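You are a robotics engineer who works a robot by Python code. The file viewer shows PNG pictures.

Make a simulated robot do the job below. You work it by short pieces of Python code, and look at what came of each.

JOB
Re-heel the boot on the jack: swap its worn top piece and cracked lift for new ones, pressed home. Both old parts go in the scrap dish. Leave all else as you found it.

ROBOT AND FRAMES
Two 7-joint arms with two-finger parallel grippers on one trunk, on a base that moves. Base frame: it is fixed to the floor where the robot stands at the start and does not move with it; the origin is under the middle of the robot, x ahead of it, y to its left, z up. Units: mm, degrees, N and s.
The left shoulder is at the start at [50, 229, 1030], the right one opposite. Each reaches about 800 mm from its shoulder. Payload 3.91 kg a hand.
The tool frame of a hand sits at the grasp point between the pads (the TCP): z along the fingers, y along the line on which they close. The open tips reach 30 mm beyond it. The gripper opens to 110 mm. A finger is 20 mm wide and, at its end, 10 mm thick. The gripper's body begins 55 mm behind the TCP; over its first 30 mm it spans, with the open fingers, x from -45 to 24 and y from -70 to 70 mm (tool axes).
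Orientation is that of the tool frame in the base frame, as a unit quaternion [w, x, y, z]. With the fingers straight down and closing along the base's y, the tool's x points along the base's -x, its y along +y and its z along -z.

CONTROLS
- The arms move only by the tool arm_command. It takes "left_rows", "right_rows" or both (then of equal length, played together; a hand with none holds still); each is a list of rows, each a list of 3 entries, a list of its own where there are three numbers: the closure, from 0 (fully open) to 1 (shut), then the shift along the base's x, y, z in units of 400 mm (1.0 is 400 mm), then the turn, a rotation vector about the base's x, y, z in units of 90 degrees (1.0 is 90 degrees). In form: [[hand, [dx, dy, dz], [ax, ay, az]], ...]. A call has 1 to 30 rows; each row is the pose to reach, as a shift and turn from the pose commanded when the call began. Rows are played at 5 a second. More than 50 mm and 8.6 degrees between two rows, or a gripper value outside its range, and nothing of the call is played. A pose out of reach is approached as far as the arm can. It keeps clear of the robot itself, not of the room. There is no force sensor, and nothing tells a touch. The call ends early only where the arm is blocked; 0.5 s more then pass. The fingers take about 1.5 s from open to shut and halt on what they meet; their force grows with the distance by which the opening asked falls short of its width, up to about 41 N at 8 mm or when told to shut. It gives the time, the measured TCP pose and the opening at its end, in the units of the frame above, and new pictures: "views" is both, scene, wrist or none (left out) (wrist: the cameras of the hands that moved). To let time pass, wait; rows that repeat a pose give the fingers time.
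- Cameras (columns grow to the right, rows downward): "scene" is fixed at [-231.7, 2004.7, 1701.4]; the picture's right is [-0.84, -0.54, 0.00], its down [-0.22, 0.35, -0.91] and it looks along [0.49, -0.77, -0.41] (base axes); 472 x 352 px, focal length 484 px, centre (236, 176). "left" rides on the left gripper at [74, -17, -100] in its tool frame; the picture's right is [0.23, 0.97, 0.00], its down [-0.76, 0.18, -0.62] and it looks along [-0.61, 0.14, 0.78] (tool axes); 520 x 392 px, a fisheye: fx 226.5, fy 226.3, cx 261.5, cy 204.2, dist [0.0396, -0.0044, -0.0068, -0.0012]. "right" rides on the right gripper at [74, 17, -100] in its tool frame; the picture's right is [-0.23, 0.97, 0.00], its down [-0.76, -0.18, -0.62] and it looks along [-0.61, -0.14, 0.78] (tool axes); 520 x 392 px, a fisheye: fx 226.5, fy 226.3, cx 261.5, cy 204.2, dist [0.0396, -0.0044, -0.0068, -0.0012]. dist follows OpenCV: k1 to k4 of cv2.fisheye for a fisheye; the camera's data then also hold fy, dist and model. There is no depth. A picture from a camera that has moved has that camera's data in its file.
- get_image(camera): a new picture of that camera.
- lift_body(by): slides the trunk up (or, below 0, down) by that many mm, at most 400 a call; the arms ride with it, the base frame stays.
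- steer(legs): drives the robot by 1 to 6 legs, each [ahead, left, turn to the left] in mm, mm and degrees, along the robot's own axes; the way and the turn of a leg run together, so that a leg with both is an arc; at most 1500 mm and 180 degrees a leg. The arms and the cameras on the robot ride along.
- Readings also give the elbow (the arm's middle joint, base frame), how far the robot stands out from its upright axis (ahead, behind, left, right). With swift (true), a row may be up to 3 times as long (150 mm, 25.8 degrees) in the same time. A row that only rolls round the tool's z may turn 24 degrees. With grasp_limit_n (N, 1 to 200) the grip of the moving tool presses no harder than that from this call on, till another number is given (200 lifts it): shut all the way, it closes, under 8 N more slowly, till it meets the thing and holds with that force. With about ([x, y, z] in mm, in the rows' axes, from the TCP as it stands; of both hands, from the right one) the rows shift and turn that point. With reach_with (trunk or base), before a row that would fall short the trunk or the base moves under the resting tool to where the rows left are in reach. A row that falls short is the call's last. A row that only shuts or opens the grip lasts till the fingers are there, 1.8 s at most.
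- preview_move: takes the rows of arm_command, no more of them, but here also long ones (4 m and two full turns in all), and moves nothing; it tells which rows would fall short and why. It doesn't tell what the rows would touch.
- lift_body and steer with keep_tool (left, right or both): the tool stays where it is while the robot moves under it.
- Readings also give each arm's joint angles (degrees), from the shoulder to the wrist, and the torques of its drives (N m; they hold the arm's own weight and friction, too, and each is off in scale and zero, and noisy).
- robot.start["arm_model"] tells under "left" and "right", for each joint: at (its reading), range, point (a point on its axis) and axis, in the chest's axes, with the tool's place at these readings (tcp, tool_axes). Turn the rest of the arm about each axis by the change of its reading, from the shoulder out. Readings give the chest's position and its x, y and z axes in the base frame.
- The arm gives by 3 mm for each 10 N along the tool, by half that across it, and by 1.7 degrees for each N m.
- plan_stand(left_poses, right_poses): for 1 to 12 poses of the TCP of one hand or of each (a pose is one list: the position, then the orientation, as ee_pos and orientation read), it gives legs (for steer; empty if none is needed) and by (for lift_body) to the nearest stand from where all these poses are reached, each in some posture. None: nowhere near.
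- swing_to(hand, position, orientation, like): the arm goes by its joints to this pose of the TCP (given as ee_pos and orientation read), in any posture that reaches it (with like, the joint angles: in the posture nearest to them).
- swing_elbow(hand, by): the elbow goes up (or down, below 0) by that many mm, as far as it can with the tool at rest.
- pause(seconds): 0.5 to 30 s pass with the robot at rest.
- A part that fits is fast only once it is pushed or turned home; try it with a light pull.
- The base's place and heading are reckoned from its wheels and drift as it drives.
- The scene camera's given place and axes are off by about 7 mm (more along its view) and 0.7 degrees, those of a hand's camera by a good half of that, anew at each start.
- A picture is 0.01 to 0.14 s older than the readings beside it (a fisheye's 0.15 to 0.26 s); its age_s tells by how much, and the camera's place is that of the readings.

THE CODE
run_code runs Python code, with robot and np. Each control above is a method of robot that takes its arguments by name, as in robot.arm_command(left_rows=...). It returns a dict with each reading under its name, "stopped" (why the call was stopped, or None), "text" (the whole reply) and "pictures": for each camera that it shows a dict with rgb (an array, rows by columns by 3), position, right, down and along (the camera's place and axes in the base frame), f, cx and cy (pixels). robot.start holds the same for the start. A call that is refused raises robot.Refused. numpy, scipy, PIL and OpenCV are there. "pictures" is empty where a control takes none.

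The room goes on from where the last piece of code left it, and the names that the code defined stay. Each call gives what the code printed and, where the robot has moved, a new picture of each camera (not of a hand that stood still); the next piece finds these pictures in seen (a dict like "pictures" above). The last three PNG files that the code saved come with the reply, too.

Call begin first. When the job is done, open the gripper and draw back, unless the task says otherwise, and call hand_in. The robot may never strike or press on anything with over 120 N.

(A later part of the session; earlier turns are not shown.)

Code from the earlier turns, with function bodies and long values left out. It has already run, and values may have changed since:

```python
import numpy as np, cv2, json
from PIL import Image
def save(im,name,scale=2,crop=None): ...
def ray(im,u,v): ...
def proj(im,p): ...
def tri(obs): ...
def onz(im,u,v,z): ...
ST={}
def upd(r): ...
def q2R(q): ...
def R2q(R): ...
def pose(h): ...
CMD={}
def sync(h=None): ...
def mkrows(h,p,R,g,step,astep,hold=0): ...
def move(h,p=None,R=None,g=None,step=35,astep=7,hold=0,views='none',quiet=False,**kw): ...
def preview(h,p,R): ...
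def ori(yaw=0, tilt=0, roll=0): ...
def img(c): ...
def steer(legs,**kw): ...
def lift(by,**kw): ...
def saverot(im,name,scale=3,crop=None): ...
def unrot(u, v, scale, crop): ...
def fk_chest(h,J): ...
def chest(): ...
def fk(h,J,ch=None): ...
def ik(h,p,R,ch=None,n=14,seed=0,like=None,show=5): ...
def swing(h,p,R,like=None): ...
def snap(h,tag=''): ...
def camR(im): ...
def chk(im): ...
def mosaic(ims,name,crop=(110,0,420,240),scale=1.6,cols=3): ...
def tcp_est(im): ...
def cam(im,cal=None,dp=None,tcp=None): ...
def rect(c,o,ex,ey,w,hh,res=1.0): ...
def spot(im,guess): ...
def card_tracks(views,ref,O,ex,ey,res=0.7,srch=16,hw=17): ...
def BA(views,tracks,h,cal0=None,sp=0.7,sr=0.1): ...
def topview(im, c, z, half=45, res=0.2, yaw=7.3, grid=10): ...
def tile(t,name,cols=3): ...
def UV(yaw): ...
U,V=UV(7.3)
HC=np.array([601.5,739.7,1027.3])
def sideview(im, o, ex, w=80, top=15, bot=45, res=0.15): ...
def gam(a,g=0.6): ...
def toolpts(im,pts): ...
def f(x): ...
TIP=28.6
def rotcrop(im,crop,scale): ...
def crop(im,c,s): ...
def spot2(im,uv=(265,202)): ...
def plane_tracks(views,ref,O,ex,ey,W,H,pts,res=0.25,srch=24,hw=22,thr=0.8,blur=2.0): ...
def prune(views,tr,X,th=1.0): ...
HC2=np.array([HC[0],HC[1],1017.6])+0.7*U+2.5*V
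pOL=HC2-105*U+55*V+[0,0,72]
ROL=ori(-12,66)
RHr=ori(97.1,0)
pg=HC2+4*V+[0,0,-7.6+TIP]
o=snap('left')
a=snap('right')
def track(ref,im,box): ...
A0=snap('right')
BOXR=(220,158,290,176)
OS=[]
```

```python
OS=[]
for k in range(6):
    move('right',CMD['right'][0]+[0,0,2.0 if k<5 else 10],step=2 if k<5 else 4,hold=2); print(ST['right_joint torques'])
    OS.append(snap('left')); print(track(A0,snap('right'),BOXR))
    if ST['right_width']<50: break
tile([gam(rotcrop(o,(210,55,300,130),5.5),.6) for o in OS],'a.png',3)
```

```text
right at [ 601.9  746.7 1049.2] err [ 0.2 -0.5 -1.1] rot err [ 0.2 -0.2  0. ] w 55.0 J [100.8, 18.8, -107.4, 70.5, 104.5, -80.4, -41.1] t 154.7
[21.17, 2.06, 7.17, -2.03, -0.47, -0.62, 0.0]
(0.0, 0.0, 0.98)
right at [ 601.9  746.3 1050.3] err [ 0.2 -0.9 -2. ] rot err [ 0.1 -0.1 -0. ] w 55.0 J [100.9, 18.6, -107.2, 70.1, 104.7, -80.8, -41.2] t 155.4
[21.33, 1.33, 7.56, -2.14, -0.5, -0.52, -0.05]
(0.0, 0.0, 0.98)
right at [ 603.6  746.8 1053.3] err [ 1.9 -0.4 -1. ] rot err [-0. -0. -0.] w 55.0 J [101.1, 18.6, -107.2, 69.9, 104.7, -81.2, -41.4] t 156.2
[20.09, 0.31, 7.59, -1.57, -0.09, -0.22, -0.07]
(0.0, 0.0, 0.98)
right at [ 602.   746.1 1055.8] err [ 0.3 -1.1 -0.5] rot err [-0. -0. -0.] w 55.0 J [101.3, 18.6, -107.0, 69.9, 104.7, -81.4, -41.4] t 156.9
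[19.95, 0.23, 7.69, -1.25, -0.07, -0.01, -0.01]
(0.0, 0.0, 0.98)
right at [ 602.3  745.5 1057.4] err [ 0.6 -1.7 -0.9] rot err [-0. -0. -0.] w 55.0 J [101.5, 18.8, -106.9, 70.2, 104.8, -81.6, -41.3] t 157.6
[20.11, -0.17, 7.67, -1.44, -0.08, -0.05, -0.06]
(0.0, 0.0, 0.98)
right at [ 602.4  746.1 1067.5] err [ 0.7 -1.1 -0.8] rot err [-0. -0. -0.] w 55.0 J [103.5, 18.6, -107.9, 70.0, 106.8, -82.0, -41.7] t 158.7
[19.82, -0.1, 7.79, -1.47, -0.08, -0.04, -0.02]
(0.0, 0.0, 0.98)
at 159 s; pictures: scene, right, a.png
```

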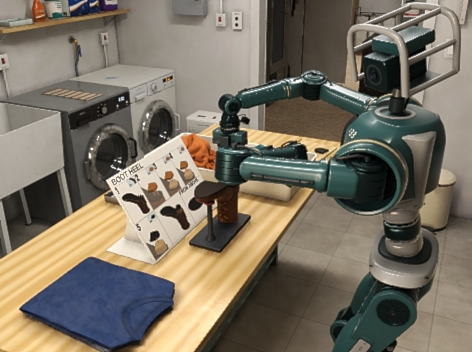

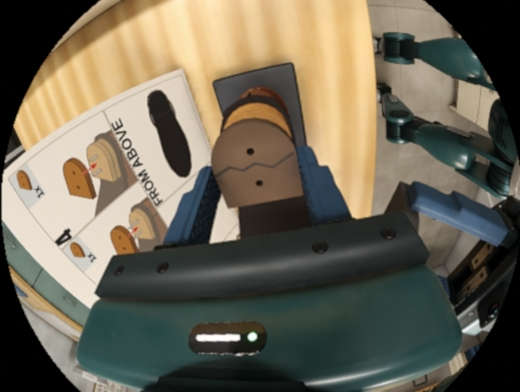

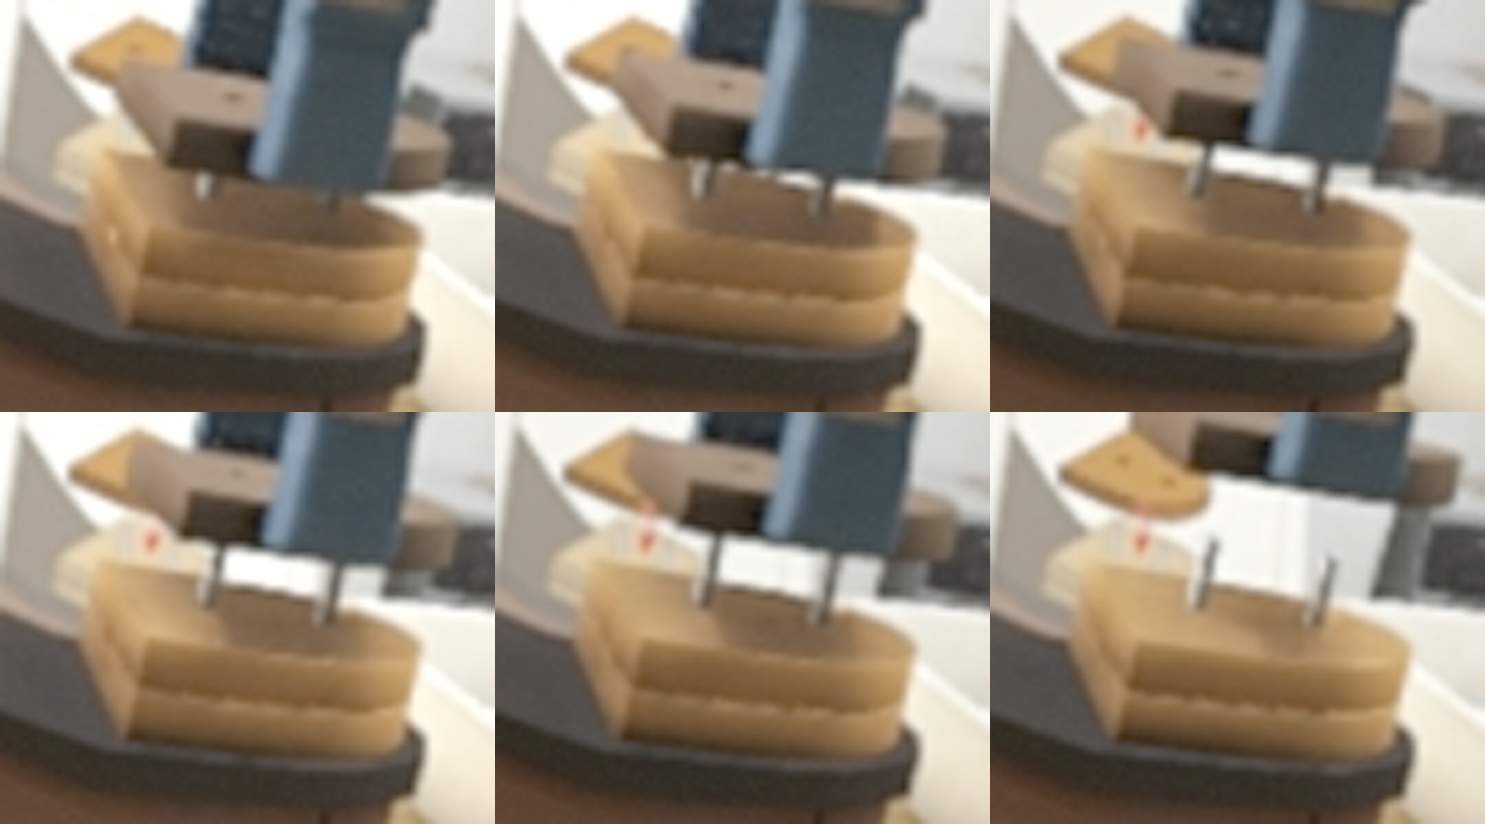

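```python
move('right',[600,775,1110],ori(97,0),step=15,hold=2); b1=snap('right')
tile([gam(topview(b1,HC2,1008.4,res=0.15),.8)],'a.png',1)
def rf(ahead,left,z):
    x,y,hd=ST['robot x, y, heading']; U_,V_=UV(hd); return np.array([x,y,z])+ahead*U_+left*V_
def hd(): return ST['robot x, y, heading'][2]
move('right',rf(480,-150,1170),ori(hd()+20,15),step=25,astep=6,hold=1)
move('left',rf(450,20,1150),ori(hd()-15,50),step=25,astep=6)
move('left',rf(480,150,1170),ori(hd()-20,15),step=25,astep=6,hold=1)
def held():
    print('L',ST['left_width'],spot2(img('left')),'R',ST['right_width'],track(A0,img('right'),BOXR))
held()
```

```text
right at [ 600.1  772.7 1110.8] err [ 0.1 -2.3  0.8] rot err [-0.  -0.   0.1] w 55.0 J [106.0, 14.0, -104.8, 65.1, 108.6, -87.0, -41.4] t 160.0
right at [ 530.7  687.9 1169.1] err [-0.8 -1.6 -0.9] rot err [ 0.   0.1 -0. ] w 55.0 J [123.5, 39.8, -110.5, 104.3, 105.3, -74.7, 40.6] t 163.0
left at [ 479.4  855.7 1150.8] err [-1.   1.2  0.8] rot err [ 0.1 -0.1  0.3] w 55.3 J [101.2, 29.0, -92.0, 127.0, 49.9, -82.5, 87.7] t 164.3
left at [ 492.6  987.6 1169.7] err [-1.3  0.4 -0.3] rot err [-0.1 -0.   0.2] w 55.3 J [106.2, 43.0, -87.9, 104.6, 94.8, -88.5, 42.6] t 166.2
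L 55.3 (array([264.54, 201.64]), 4372) R 55.0 (0.0, 0.0, 0.73)
at 166 s; pictures: scene, right, left, a.png
```

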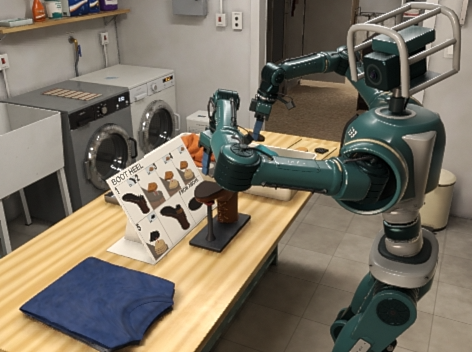

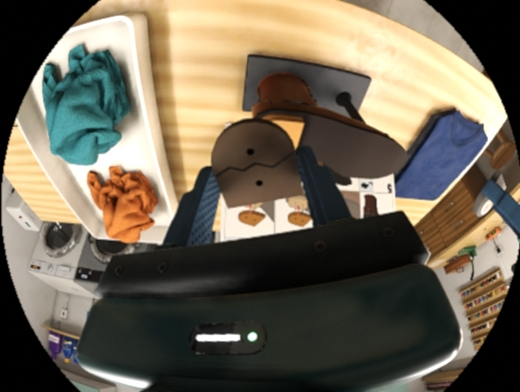

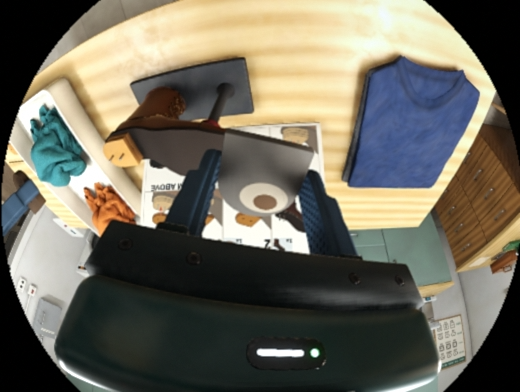

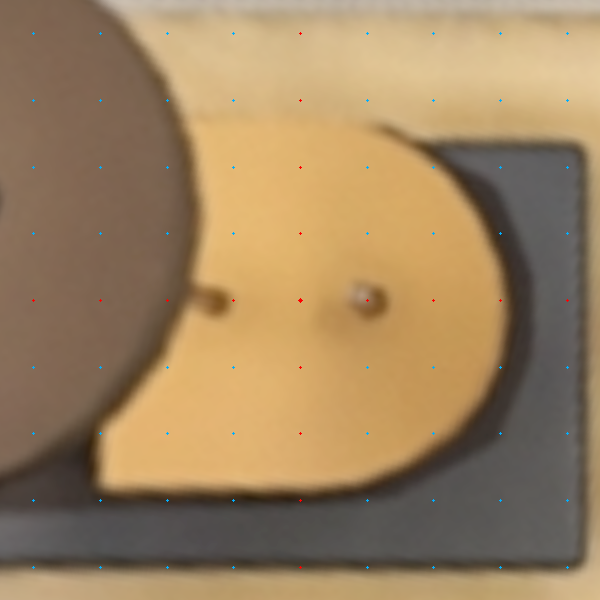

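```python
r=steer([[-15,-750,0]]); held()
a=snap('right'); b=snap('left')
save(a,'a.png',2.5)
```

```text
clock: 173.0
left_ee_pos: [570.6, 223.9, 1170.4]
left_orientation: [0.129, 0.117, 0.985, -0.016]
left_width: 55.3
left_joint angles: [106.2, 43.0, -87.9, 104.6, 94.7, -88.5, 42.6]
left_joint torques: [8.7, -0.51, 5.8, -1.75, -0.11, 0.25, 0.06]
left_elbow: [345.5, 474.7, 1295.9]
right_ee_pos: [604.3, -76.7, 1168.9]
right_orientation: [0.126, -0.225, 0.966, 0.03]
right_width: 55.0
right_joint angles: [123.6, 39.8, -110.4, 104.1, 105.5, -74.9, 40.4]
right_joint torques: [15.25, -1.9, 8.26, -2.22, -0.17, 0.25, 0.01]
right_elbow: [419.0, -364.0, 1362.6]
trunk travel left (down, up): [-451.0, 52.0]
robot x, y, heading: [110.8, 20.1, 6.2]
stands out: [511.0, 295.0, 486.0, 482.0]
chest position: [112.7, 20.0, 1229.9]
chest axes: [[0.9943, 0.1063, 0.0], [-0.1063, 0.9943, 0.0005], [0.0001, -0.0005, 1.0]]
L 55.3 (array([264.83, 201.67]), 4455) R 55.0 (-1.0, 0.25, 0.42)
at 173 s; pictures: scene, right, left, a.png
```

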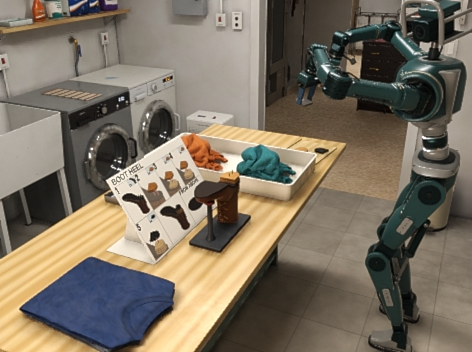

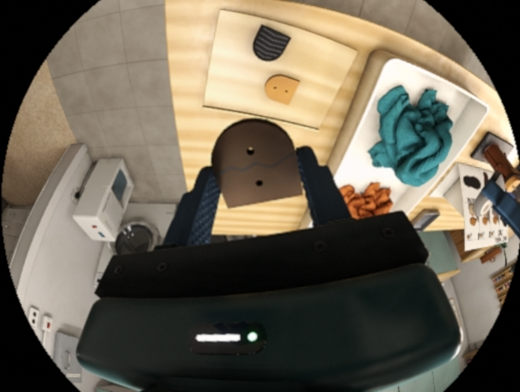

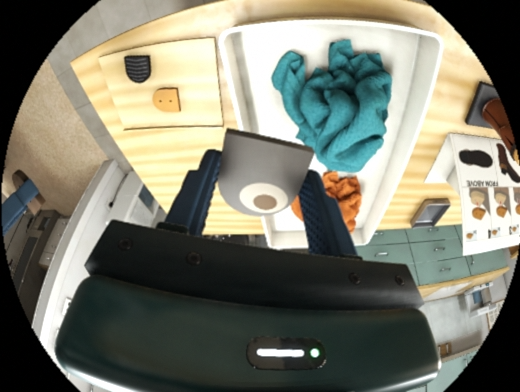

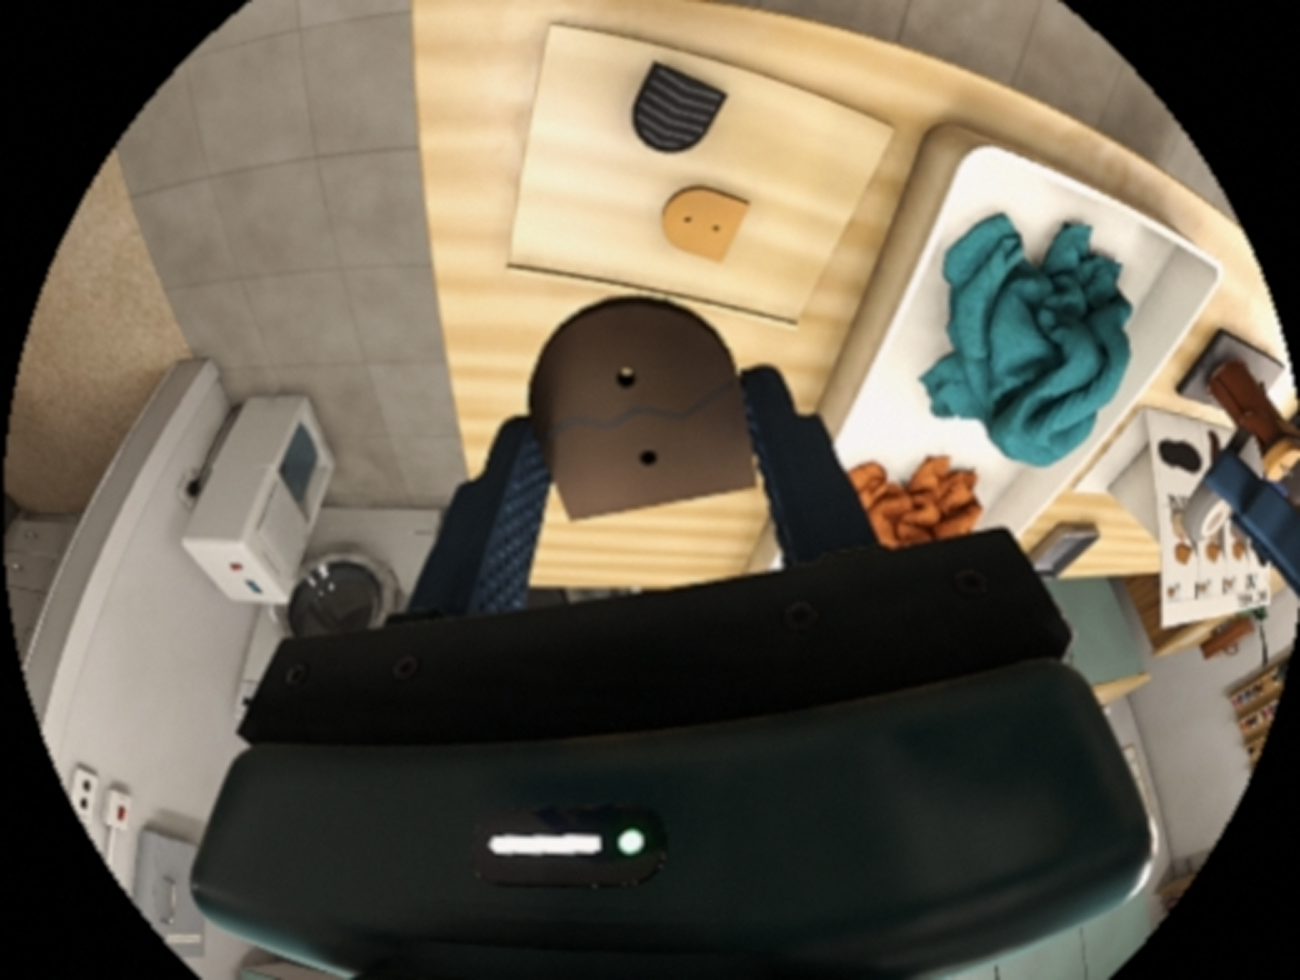

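```python
move('right',rf(480,-170,1200),ori(hd()-70,20),step=25,astep=6,hold=1)
c=snap('right'); save(c,'b.png',2.5)
def planmap(im,z,u0=-500,u1=2400,v0=-1500,v1=700,res=3.5,yaw=7.3):
    U,V=UV(yaw); cc=cam(im) if 'hand' in im else im
    a,_=rect(cc,u1*U+v1*V+[0,0,z],-V,-U,v1-v0,u1-u0,res); a=a.copy()
    for u in range(int(np.ceil(u0/200))*200,u1,200):
        y=int((u1-u)/res); cv2.putText(a,str(u),(0,y),0,.4,(255,0,0))
        for v in range(int(np.ceil(v0/200))*200,v1,200):
            x=int((v1-v)/res); cv2.circle(a,(x,y),2,(255,0,0),-1)
            if u==0 or u==1000: cv2.putText(a,str(v),(x-15,y-5),0,.4,(0,0,255))
    x,y,_=ST['robot x, y, heading']; p=np.array([x,y,0]); cv2.circle(a,(int((v1-p@V)/res),int((u1-p@U)/res)),int(295/res),(0,255,0),1)
    return a
tile([planmap(a,0),planmap(c,0)],'a.png',2)
def uv_(p): return (round(float(p@U)),round(float(p@V)),round(float(p[2])))
for n,px,z in [('tab end1',(413,0),840),('tab end2',(466,475),840),('tab far',(540,586),840),('door',(205,362),0),('dehum',(305,398),0),('dehum2',(332,458),0),('washer',(380,508),0)]:
    print(n,uv_(onz(cam(a),px[0]/2.5,px[1]/2.5,z)))
```

```text
right at [ 605.1  -96.  1199.8] err [-1.3  1.1 -0.2] rot err [ 0.  -0.1  0.2] w 55.0 J [132.7, 24.3, -121.0, 93.1, 111.8, -91.5, 125.5] t 176.9
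tab end1 (507, -291, 840)
tab end2 (975, -297, 840)
tab far (1224, -226, 840)
door (1438, -1354, 0)
dehum (1604, -1042, 0)
dehum2 (1881, -1036, 0)
washer (2159, -932, 0)
at 177 s; pictures: scene, right, b.png, a.png
```

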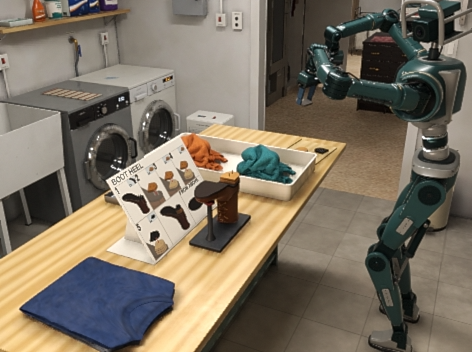

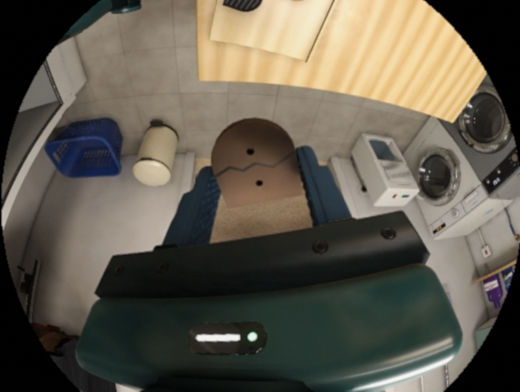

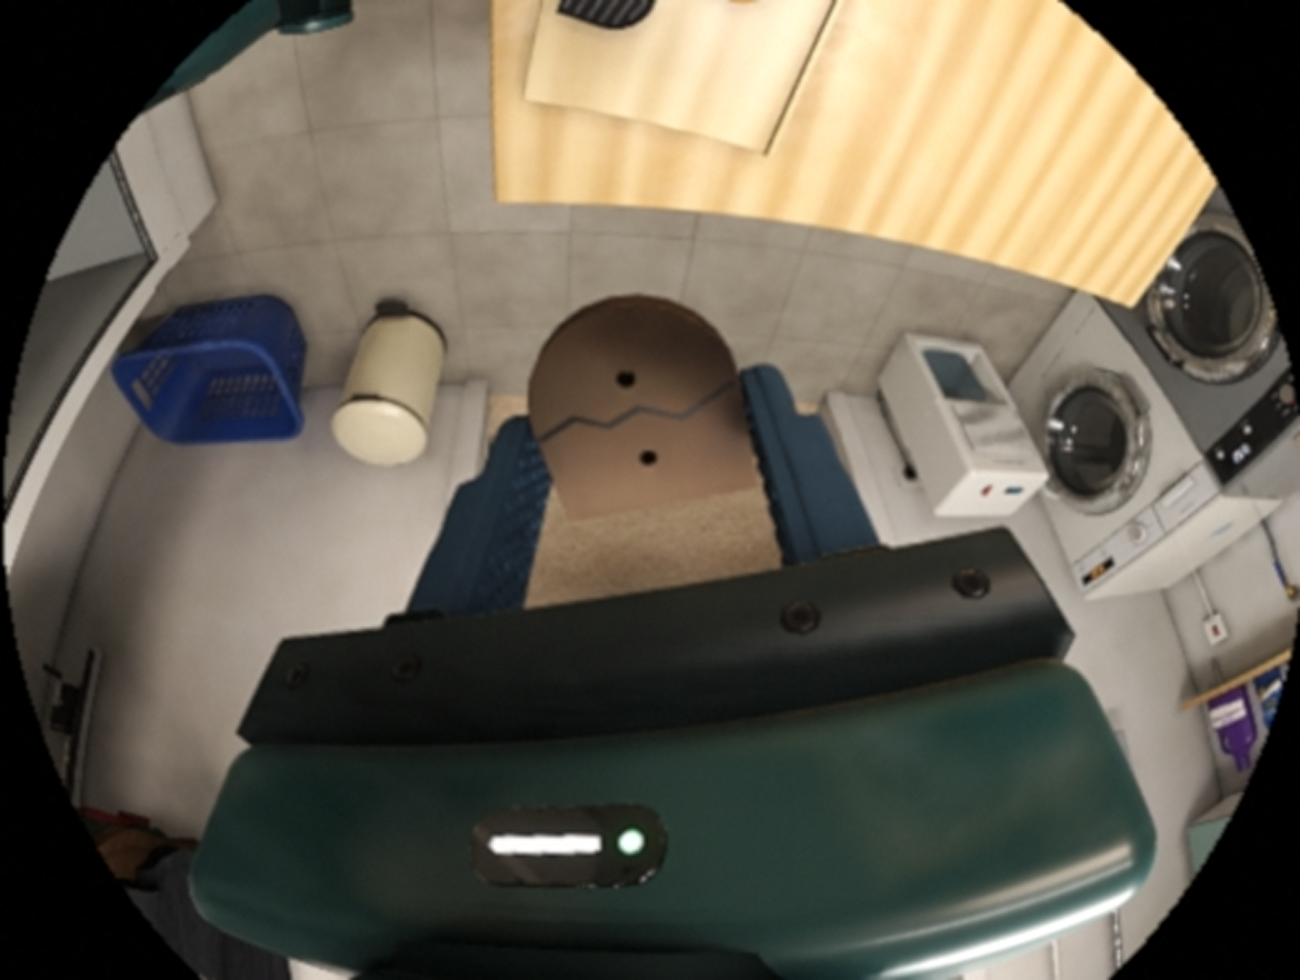

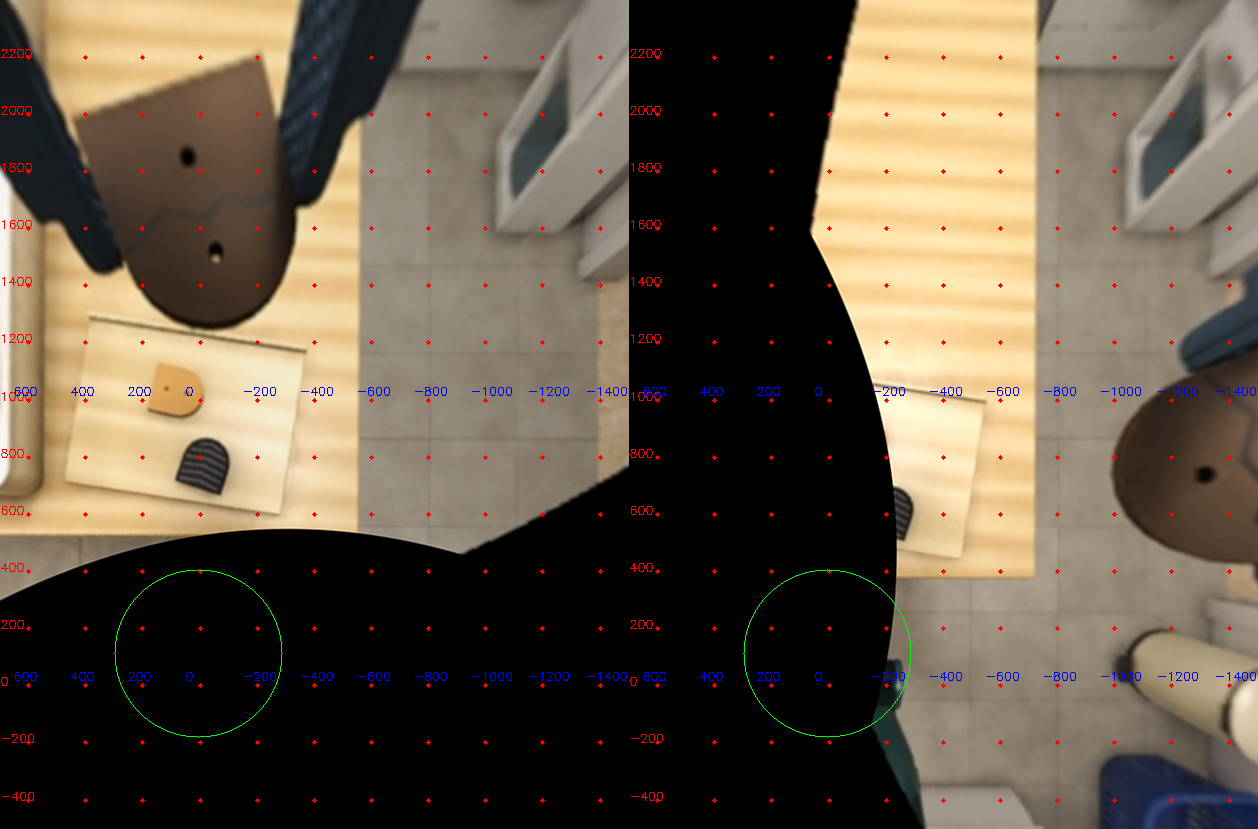

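```python
move('right',rf(535,-120,1180),ori(hd()+10,20),step=25,astep=6,hold=1)
move('left',rf(535,120,1180),ori(hd()-10,20),step=25,astep=6,hold=1)
def where():
    x,y,h_=ST['robot x, y, heading']; p=np.array([x,y,0]); return round(p@U),round(p@V),round(h_-7.3,1)
def goto(u,v,th):
    x,y,h_=ST['robot x, y, heading']; t=u*U+v*V-np.array([x,y,0]); U_,V_=UV(h_)
    d=np.array([t@U_,t@V_]); w=np.radians((th+7.3-h_+180)%360-180)
    if abs(w)>1e-4:
        A=np.array([[np.sin(w),-(1-np.cos(w))],[1-np.cos(w),np.sin(w)]])/w; d=np.linalg.solve(A,d)
    r=upd(robot.steer(legs=[[float(d[0]),float(d[1]),float(np.degrees(w))]])); sync()
    print('goto',(u,v,th),'->',where(),'w',ST['left_width'],ST['right_width'],'t',ST['clock']); return not r.get('stopped')
for w in [(112,-300,15),(215,-560,45),(474,-665,75),(640,-665,90)]:
    if not goto(*w) or min(ST['left_width'],ST['right_width'])<50: break
a=snap('right'); b=snap('left')
tile([planmap(a,840,0,2000,-1000,900,3),planmap(b,840,0,2000,-1000,900,3)],'a.png',2)
```

```text
right at [ 656.   -40.1 1180.3] err [0.5 1.2 0.3] rot err [ 0.1 -0.2  0. ] w 55.0 J [121.6, 30.5, -110.0, 93.0, 101.4, -72.6, 49.5] t 180.8
left at [ 629.7  198.5 1180. ] err [-0.   1.2  0. ] rot err [ 0.1 -0.2 -0.2] w 55.3 J [105.9, 33.2, -88.6, 93.1, 88.3, -86.6, 50.2] t 182.1
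goto (112, -300, 15) -> (115, -298, 14.7) w 55.3 55.0 t 185.4
goto (215, -560, 45) -> (212, -566, 44.5) w 55.3 55.0 t 188.6
goto (474, -665, 75) -> (477, -667, 73.8) w 55.3 55.0 t 191.6
goto (640, -665, 90) -> (645, -664, 90.1) w 55.3 55.0 t 194.0
at 194 s; pictures: scene, right, left, a.png
```

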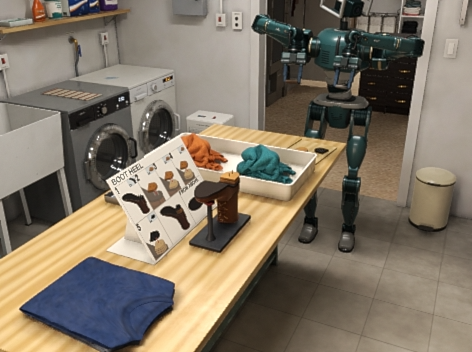

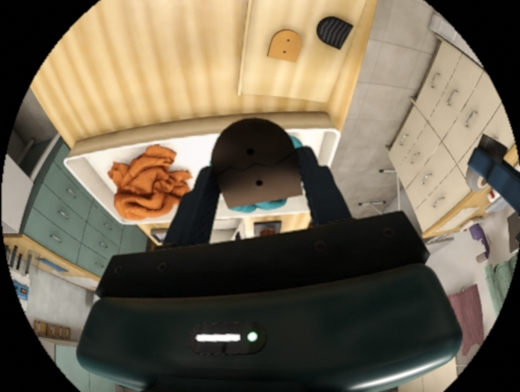

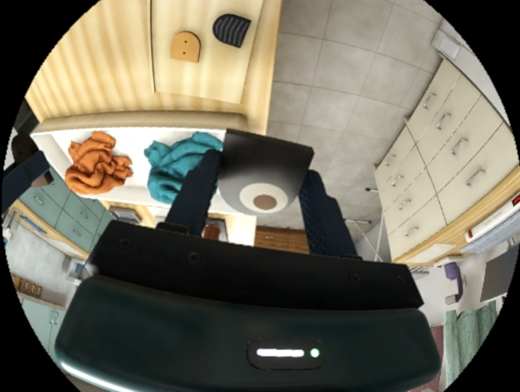

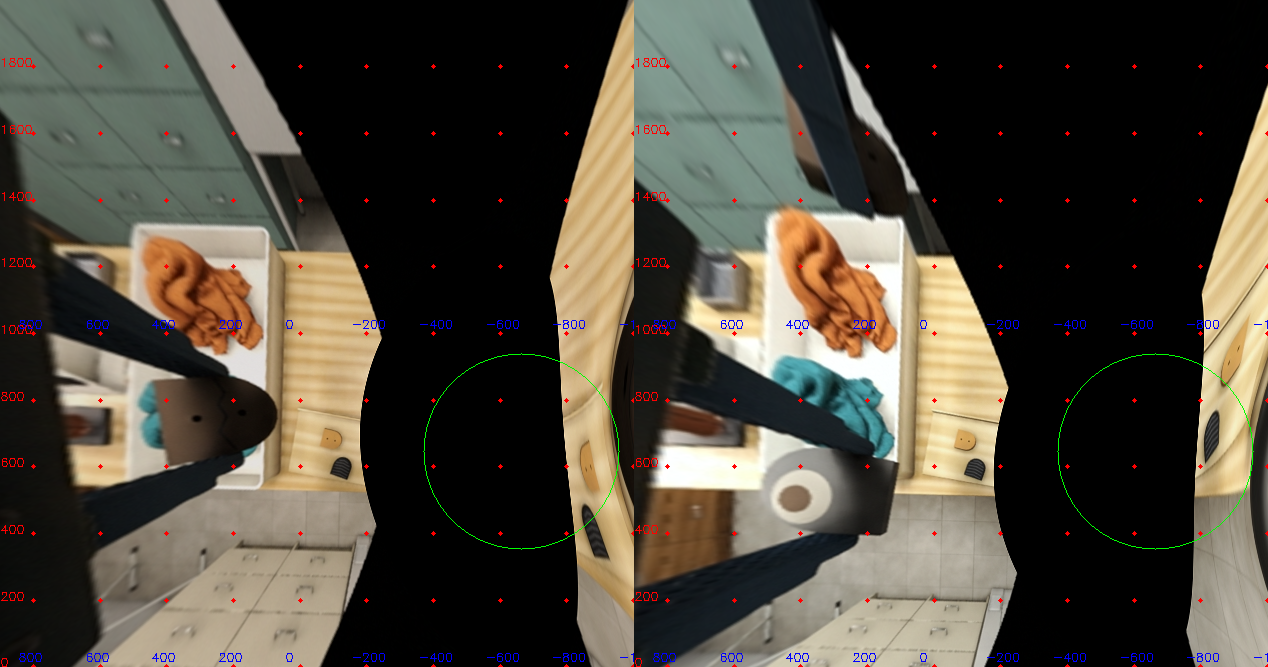

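```python
for w in [(1090,-665,90),(1240,-665,105),(1500,-560,135),(1605,-300,165),(1605,-120,180)]:
    if not goto(*w) or min(ST['left_width'],ST['right_width'])<50: break
a=snap('right'); b=snap('left')
tile([planmap(a,840,400,2200,-700,1200,3),planmap(b,840,400,2200,-700,1200,3)],'a.png',2)
```

```text
goto (1090, -665, 90) -> (1096, -663, 89.8) w 55.3 55.0 t 198.6
goto (1240, -665, 105) -> (1239, -666, 104.3) w 55.3 55.0 t 200.7
goto (1500, -560, 135) -> (1495, -558, 135.5) w 55.3 55.0 t 203.9
goto (1605, -300, 165) -> (1608, -301, 165.1) w 55.3 55.0 t 207.2
goto (1605, -120, 180) -> (1603, -122, -180.1) w 55.3 55.0 t 209.5
at 210 s; pictures: scene, right, left, a.png
```

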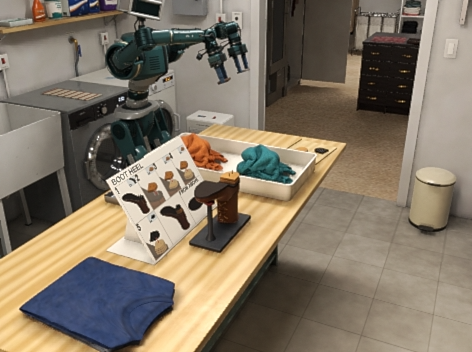

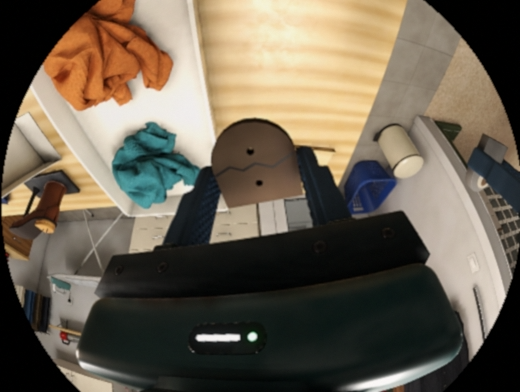

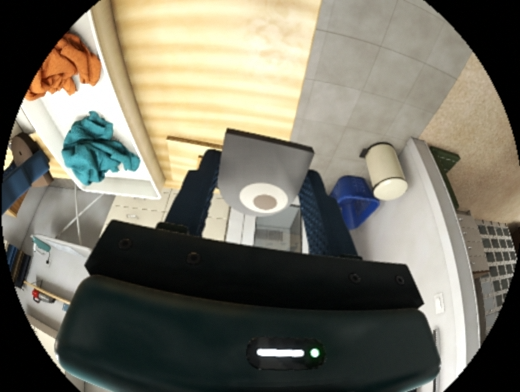

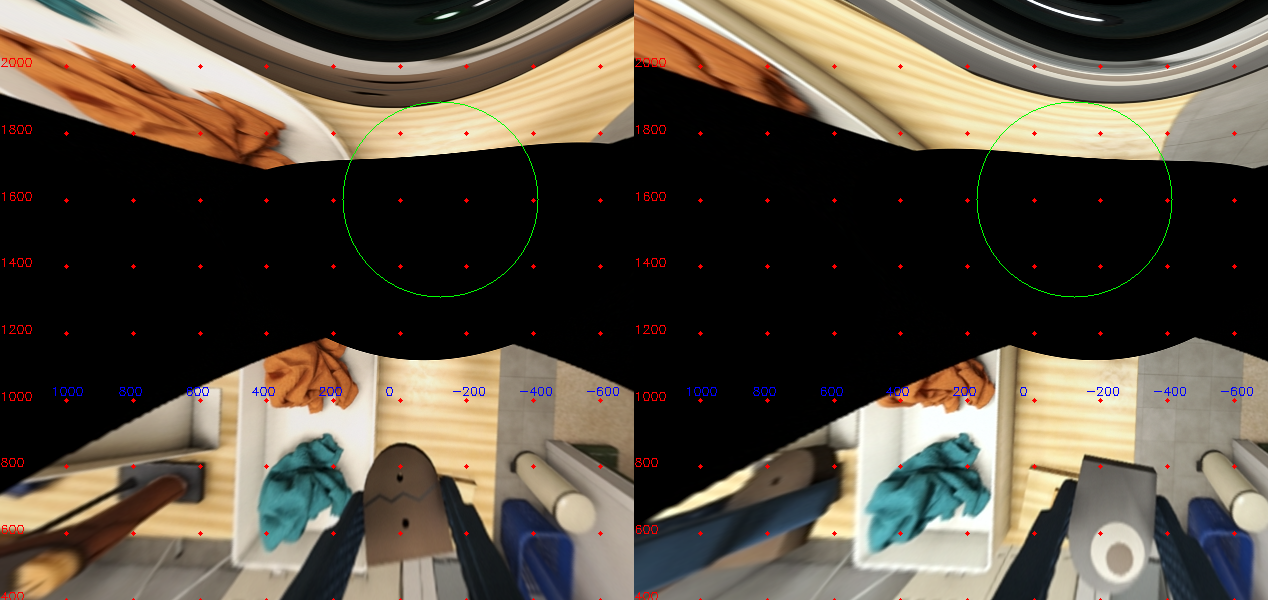

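```python
move('left',rf(470,130,1180),ori(hd()-10,5),step=25,astep=6,hold=1)
move('right',rf(430,-170,1190),ori(hd()-75,5),step=25,astep=6,hold=1)
c=snap('right'); save(c,'b.png',2)
tile([planmap(c,0,800,2500,-700,1700,3.5),planmap(c,835,800,2500,-700,1700,3.5)],'a.png',2)
```

```text
left at [1152.7 -103.5 1180.3] err [-2.3  1.5  0.3] rot err [-0.1 -0.2 -0.2] w 55.3 J [106.2, 33.3, -86.6, 94.5, 100.7, -98.1, 52.2] t 210.8
right at [1156.8  199.9 1192.7] err [-0.2  1.9  2.7] rot err [-0.  -0.2 -0.1] w 55.0 J [133.3, 35.8, -118.2, 102.1, 119.7, -87.2, 131.2] t 214.3
at 214 s; pictures: scene, right, left, b.png, a.png
```

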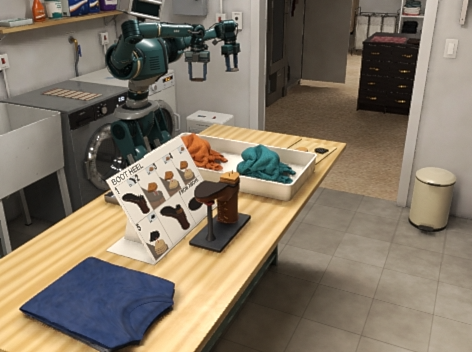

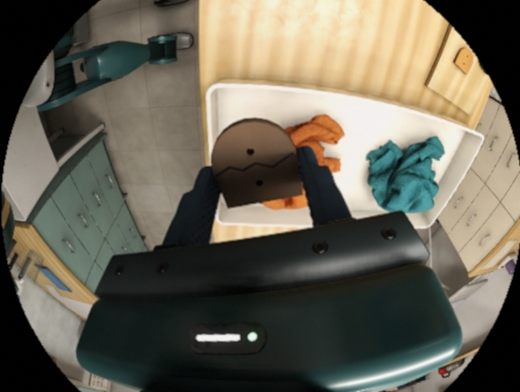

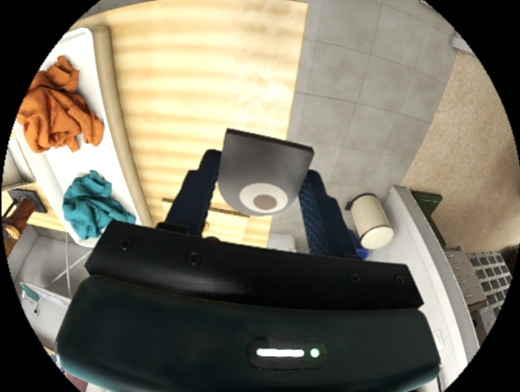

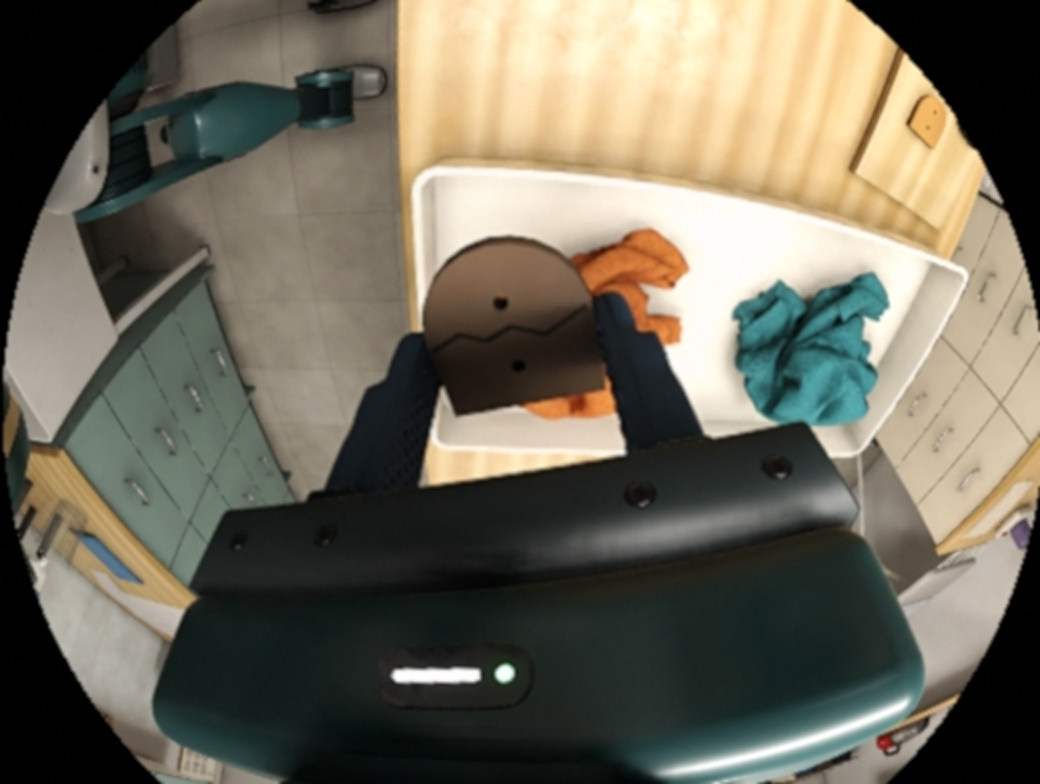

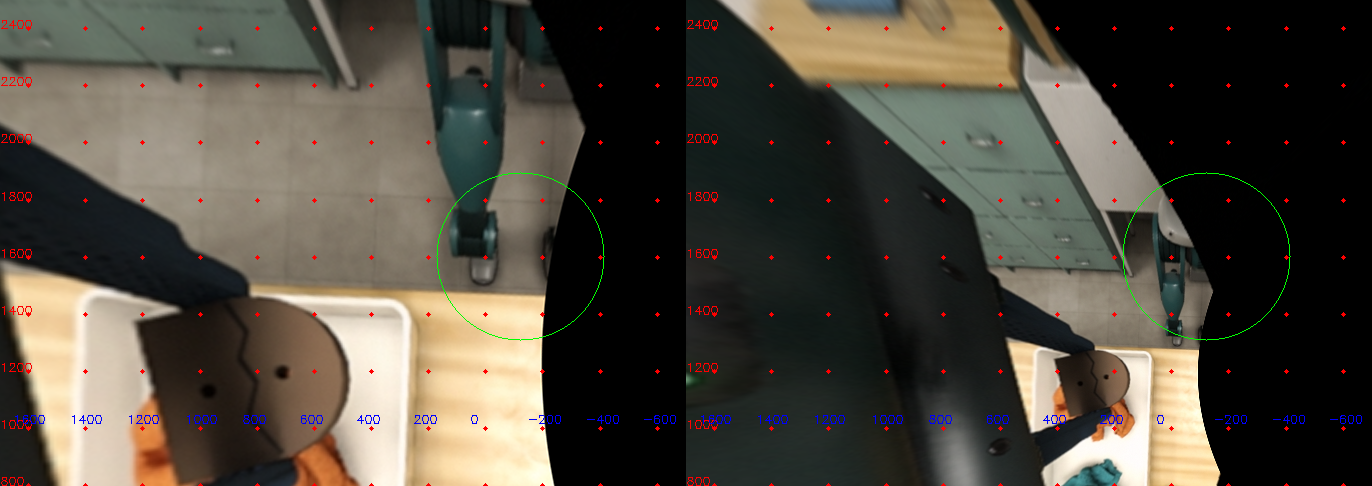

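```python
move('right',rf(470,-130,1180),ori(hd()+10,5),step=25,astep=6,hold=1)
goto(1660,665,178.8)
a=snap('right'); b=snap('left')
tile([planmap(a,855,900,1400,400,950,0.9),planmap(b,855,900,1400,400,950,0.9)],'a.png',2)
```

```text
right at [1122.1  153.4 1180.2] err [-0.2  0.1  0.2] rot err [-0.  -0.   0.2] w 55.0 J [120.7, 33.2, -106.1, 95.4, 111.7, -86.1, 48.6] t 217.8
goto (1660, 665, 178.8) -> (1660, 668, -181.5) w 55.3 55.0 t 224.9
at 225 s; pictures: scene, right, left, a.png
```

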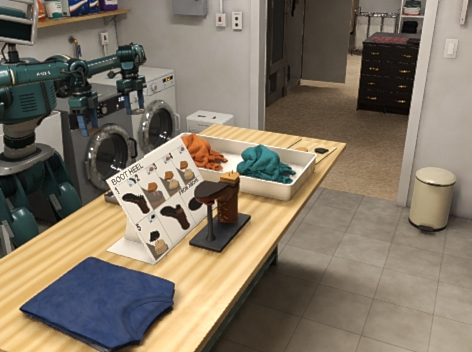

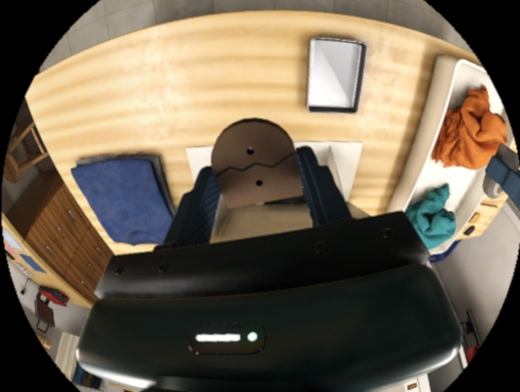

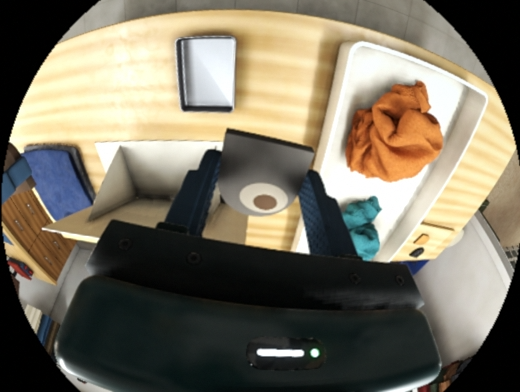

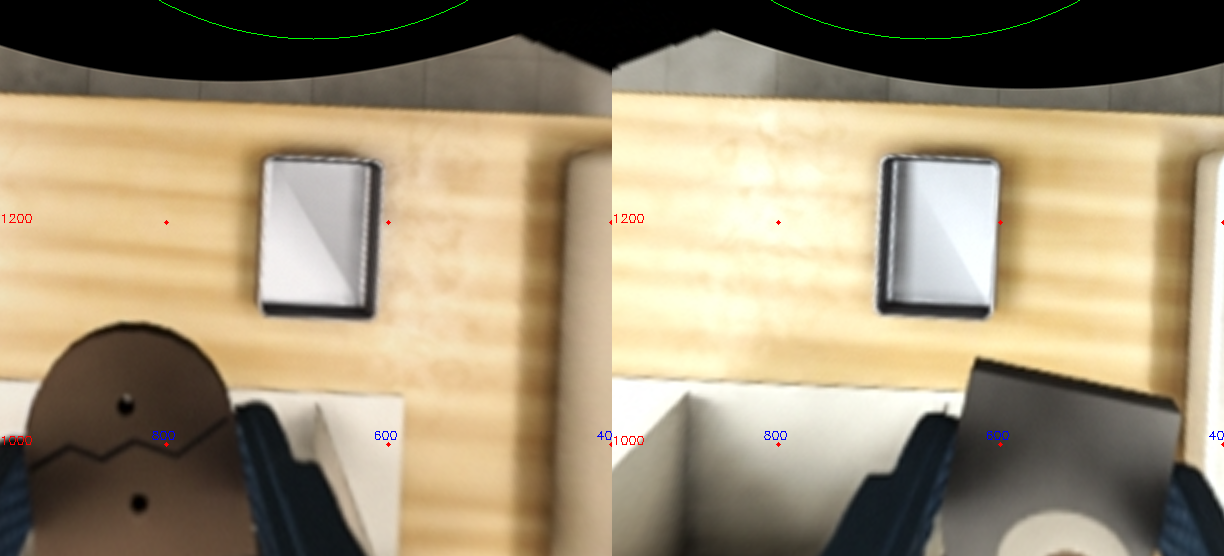

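```python
def pm2w(x,y,z,u1,v1,res): return (u1-y*res)*U+(v1-x*res)*V+[0,0,z]
def tri2(pa,pb):
    return tri([(cam(a),*proj(cam(a),pm2w(*pa,855,1400,950,.9))),(cam(b),*proj(cam(b),pm2w(pb[0]-612,pb[1],855,1400,950,.9)))])
for n,pa,pb in [('rimNL',(264,157),(881,157)),('rimFR',(376,319),(992,318)),('rimNR',(383,161),(1000,161)),('rimFL',(258,314),(876,314)),('floor diag',(361,302),(988,298))]:
    p,e=tri2(pa,pb); print(n,uv_(p),p,e)
print('table',tri([(cam(a),186,147.5),(cam(b),95.5,142)]))
tile([crop(a,(295,25,385,125),7),crop(b,(162,25,252,125),7)],'a.png',2)
```

```text
rimNL (1258, 711, 847) [1157.9  864.9  847.3] [0.0, 0.0]
rimFR (1111, 609, 849) [1024.6  745.1  848.8] [0.5, 0.5]
rimNR (1255, 602, 847) [1168.1  756.2  847.3] [0.0, 0.0]
rimFL (1114, 716, 846) [1014.   851.7  845.8] [0.0, 0.0]
floor diag (1122, 615, 831) [1034.5  752.7  830.9] [1.9, 1.9]
table (array([ 908.6, 1111.9,  819.6]), [0.8, 0.8])
at 225 s; pictures: a.png
```

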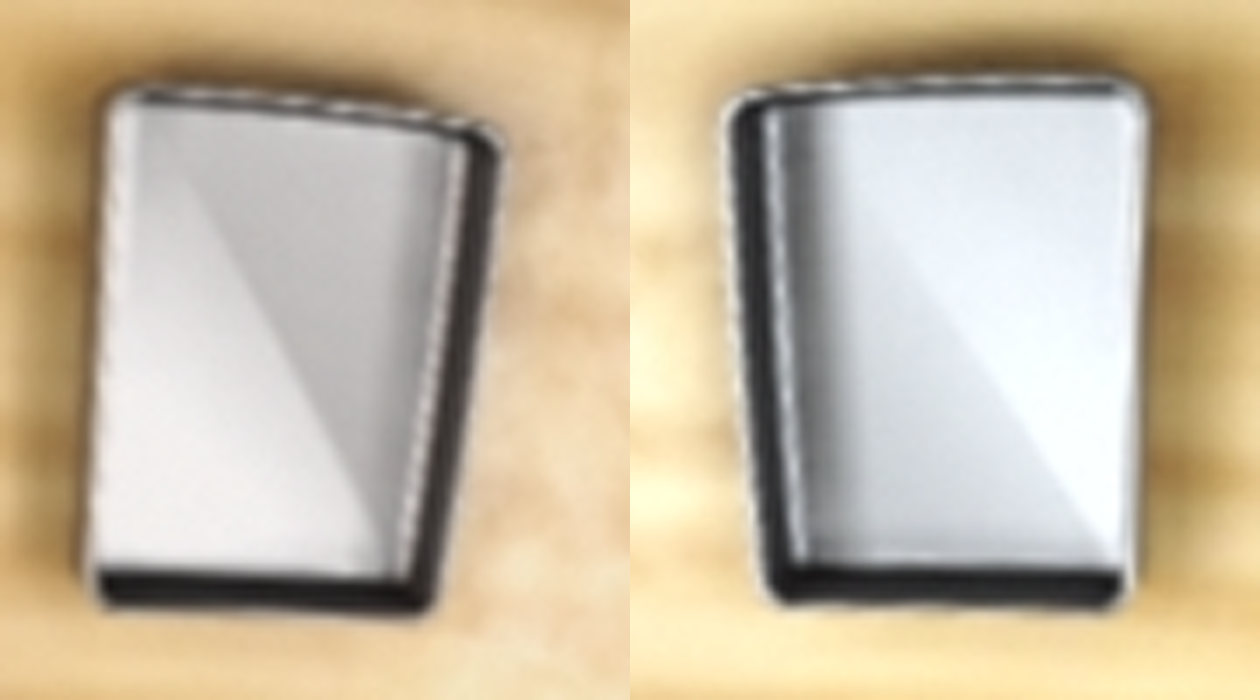

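```python
DC=np.array([1091.2,804.5,847.]); DY=7.3-2.3; DU,DV=UV(DY)
move('left',rf(450,230,1150),ori(hd()-10,5),step=25,astep=6)
RD=ori(DY+180,0)
move('right',DC-35*DU+[0,0,200],RD,step=25,astep=6)
move('right',DC-35*DU+[0,0,90],RD,step=20,hold=2); a1=snap('right')
b1=snap('left')
tile([topview(x,DC,847,half=100,res=0.4,yaw=DY,grid=20) for x in (a,a1,b1)]+[topview(x,DC,823,half=100,res=0.4,yaw=DY,grid=20) for x in (a,a1,b1)],'a.png')
```

```text
left at [1138.8  600.2 1149.4] err [ 1.7  0.7 -0.6] rot err [-0.1 -0.1 -0.2] w 55.3 J [102.5, 51.9, -86.0, 105.5, 97.6, -97.7, 44.2] t 226.5
right at [1055.2  802.3 1047.6] err [-1.1  0.9  0.6] rot err [-0.1  0.1 -0.2] w 55.0 J [103.4, 3.7, -110.3, 69.4, 109.7, -77.2, 62.1] t 228.8
right at [1056.2  801.5  937.6] err [-0.1  0.1  0.6] rot err [-0.1 -0.  -0.1] w 55.0 J [92.6, 1.2, -115.9, 65.8, 103.7, -67.7, 62.3] t 230.6
at 231 s; pictures: scene, right, left, a.png
```

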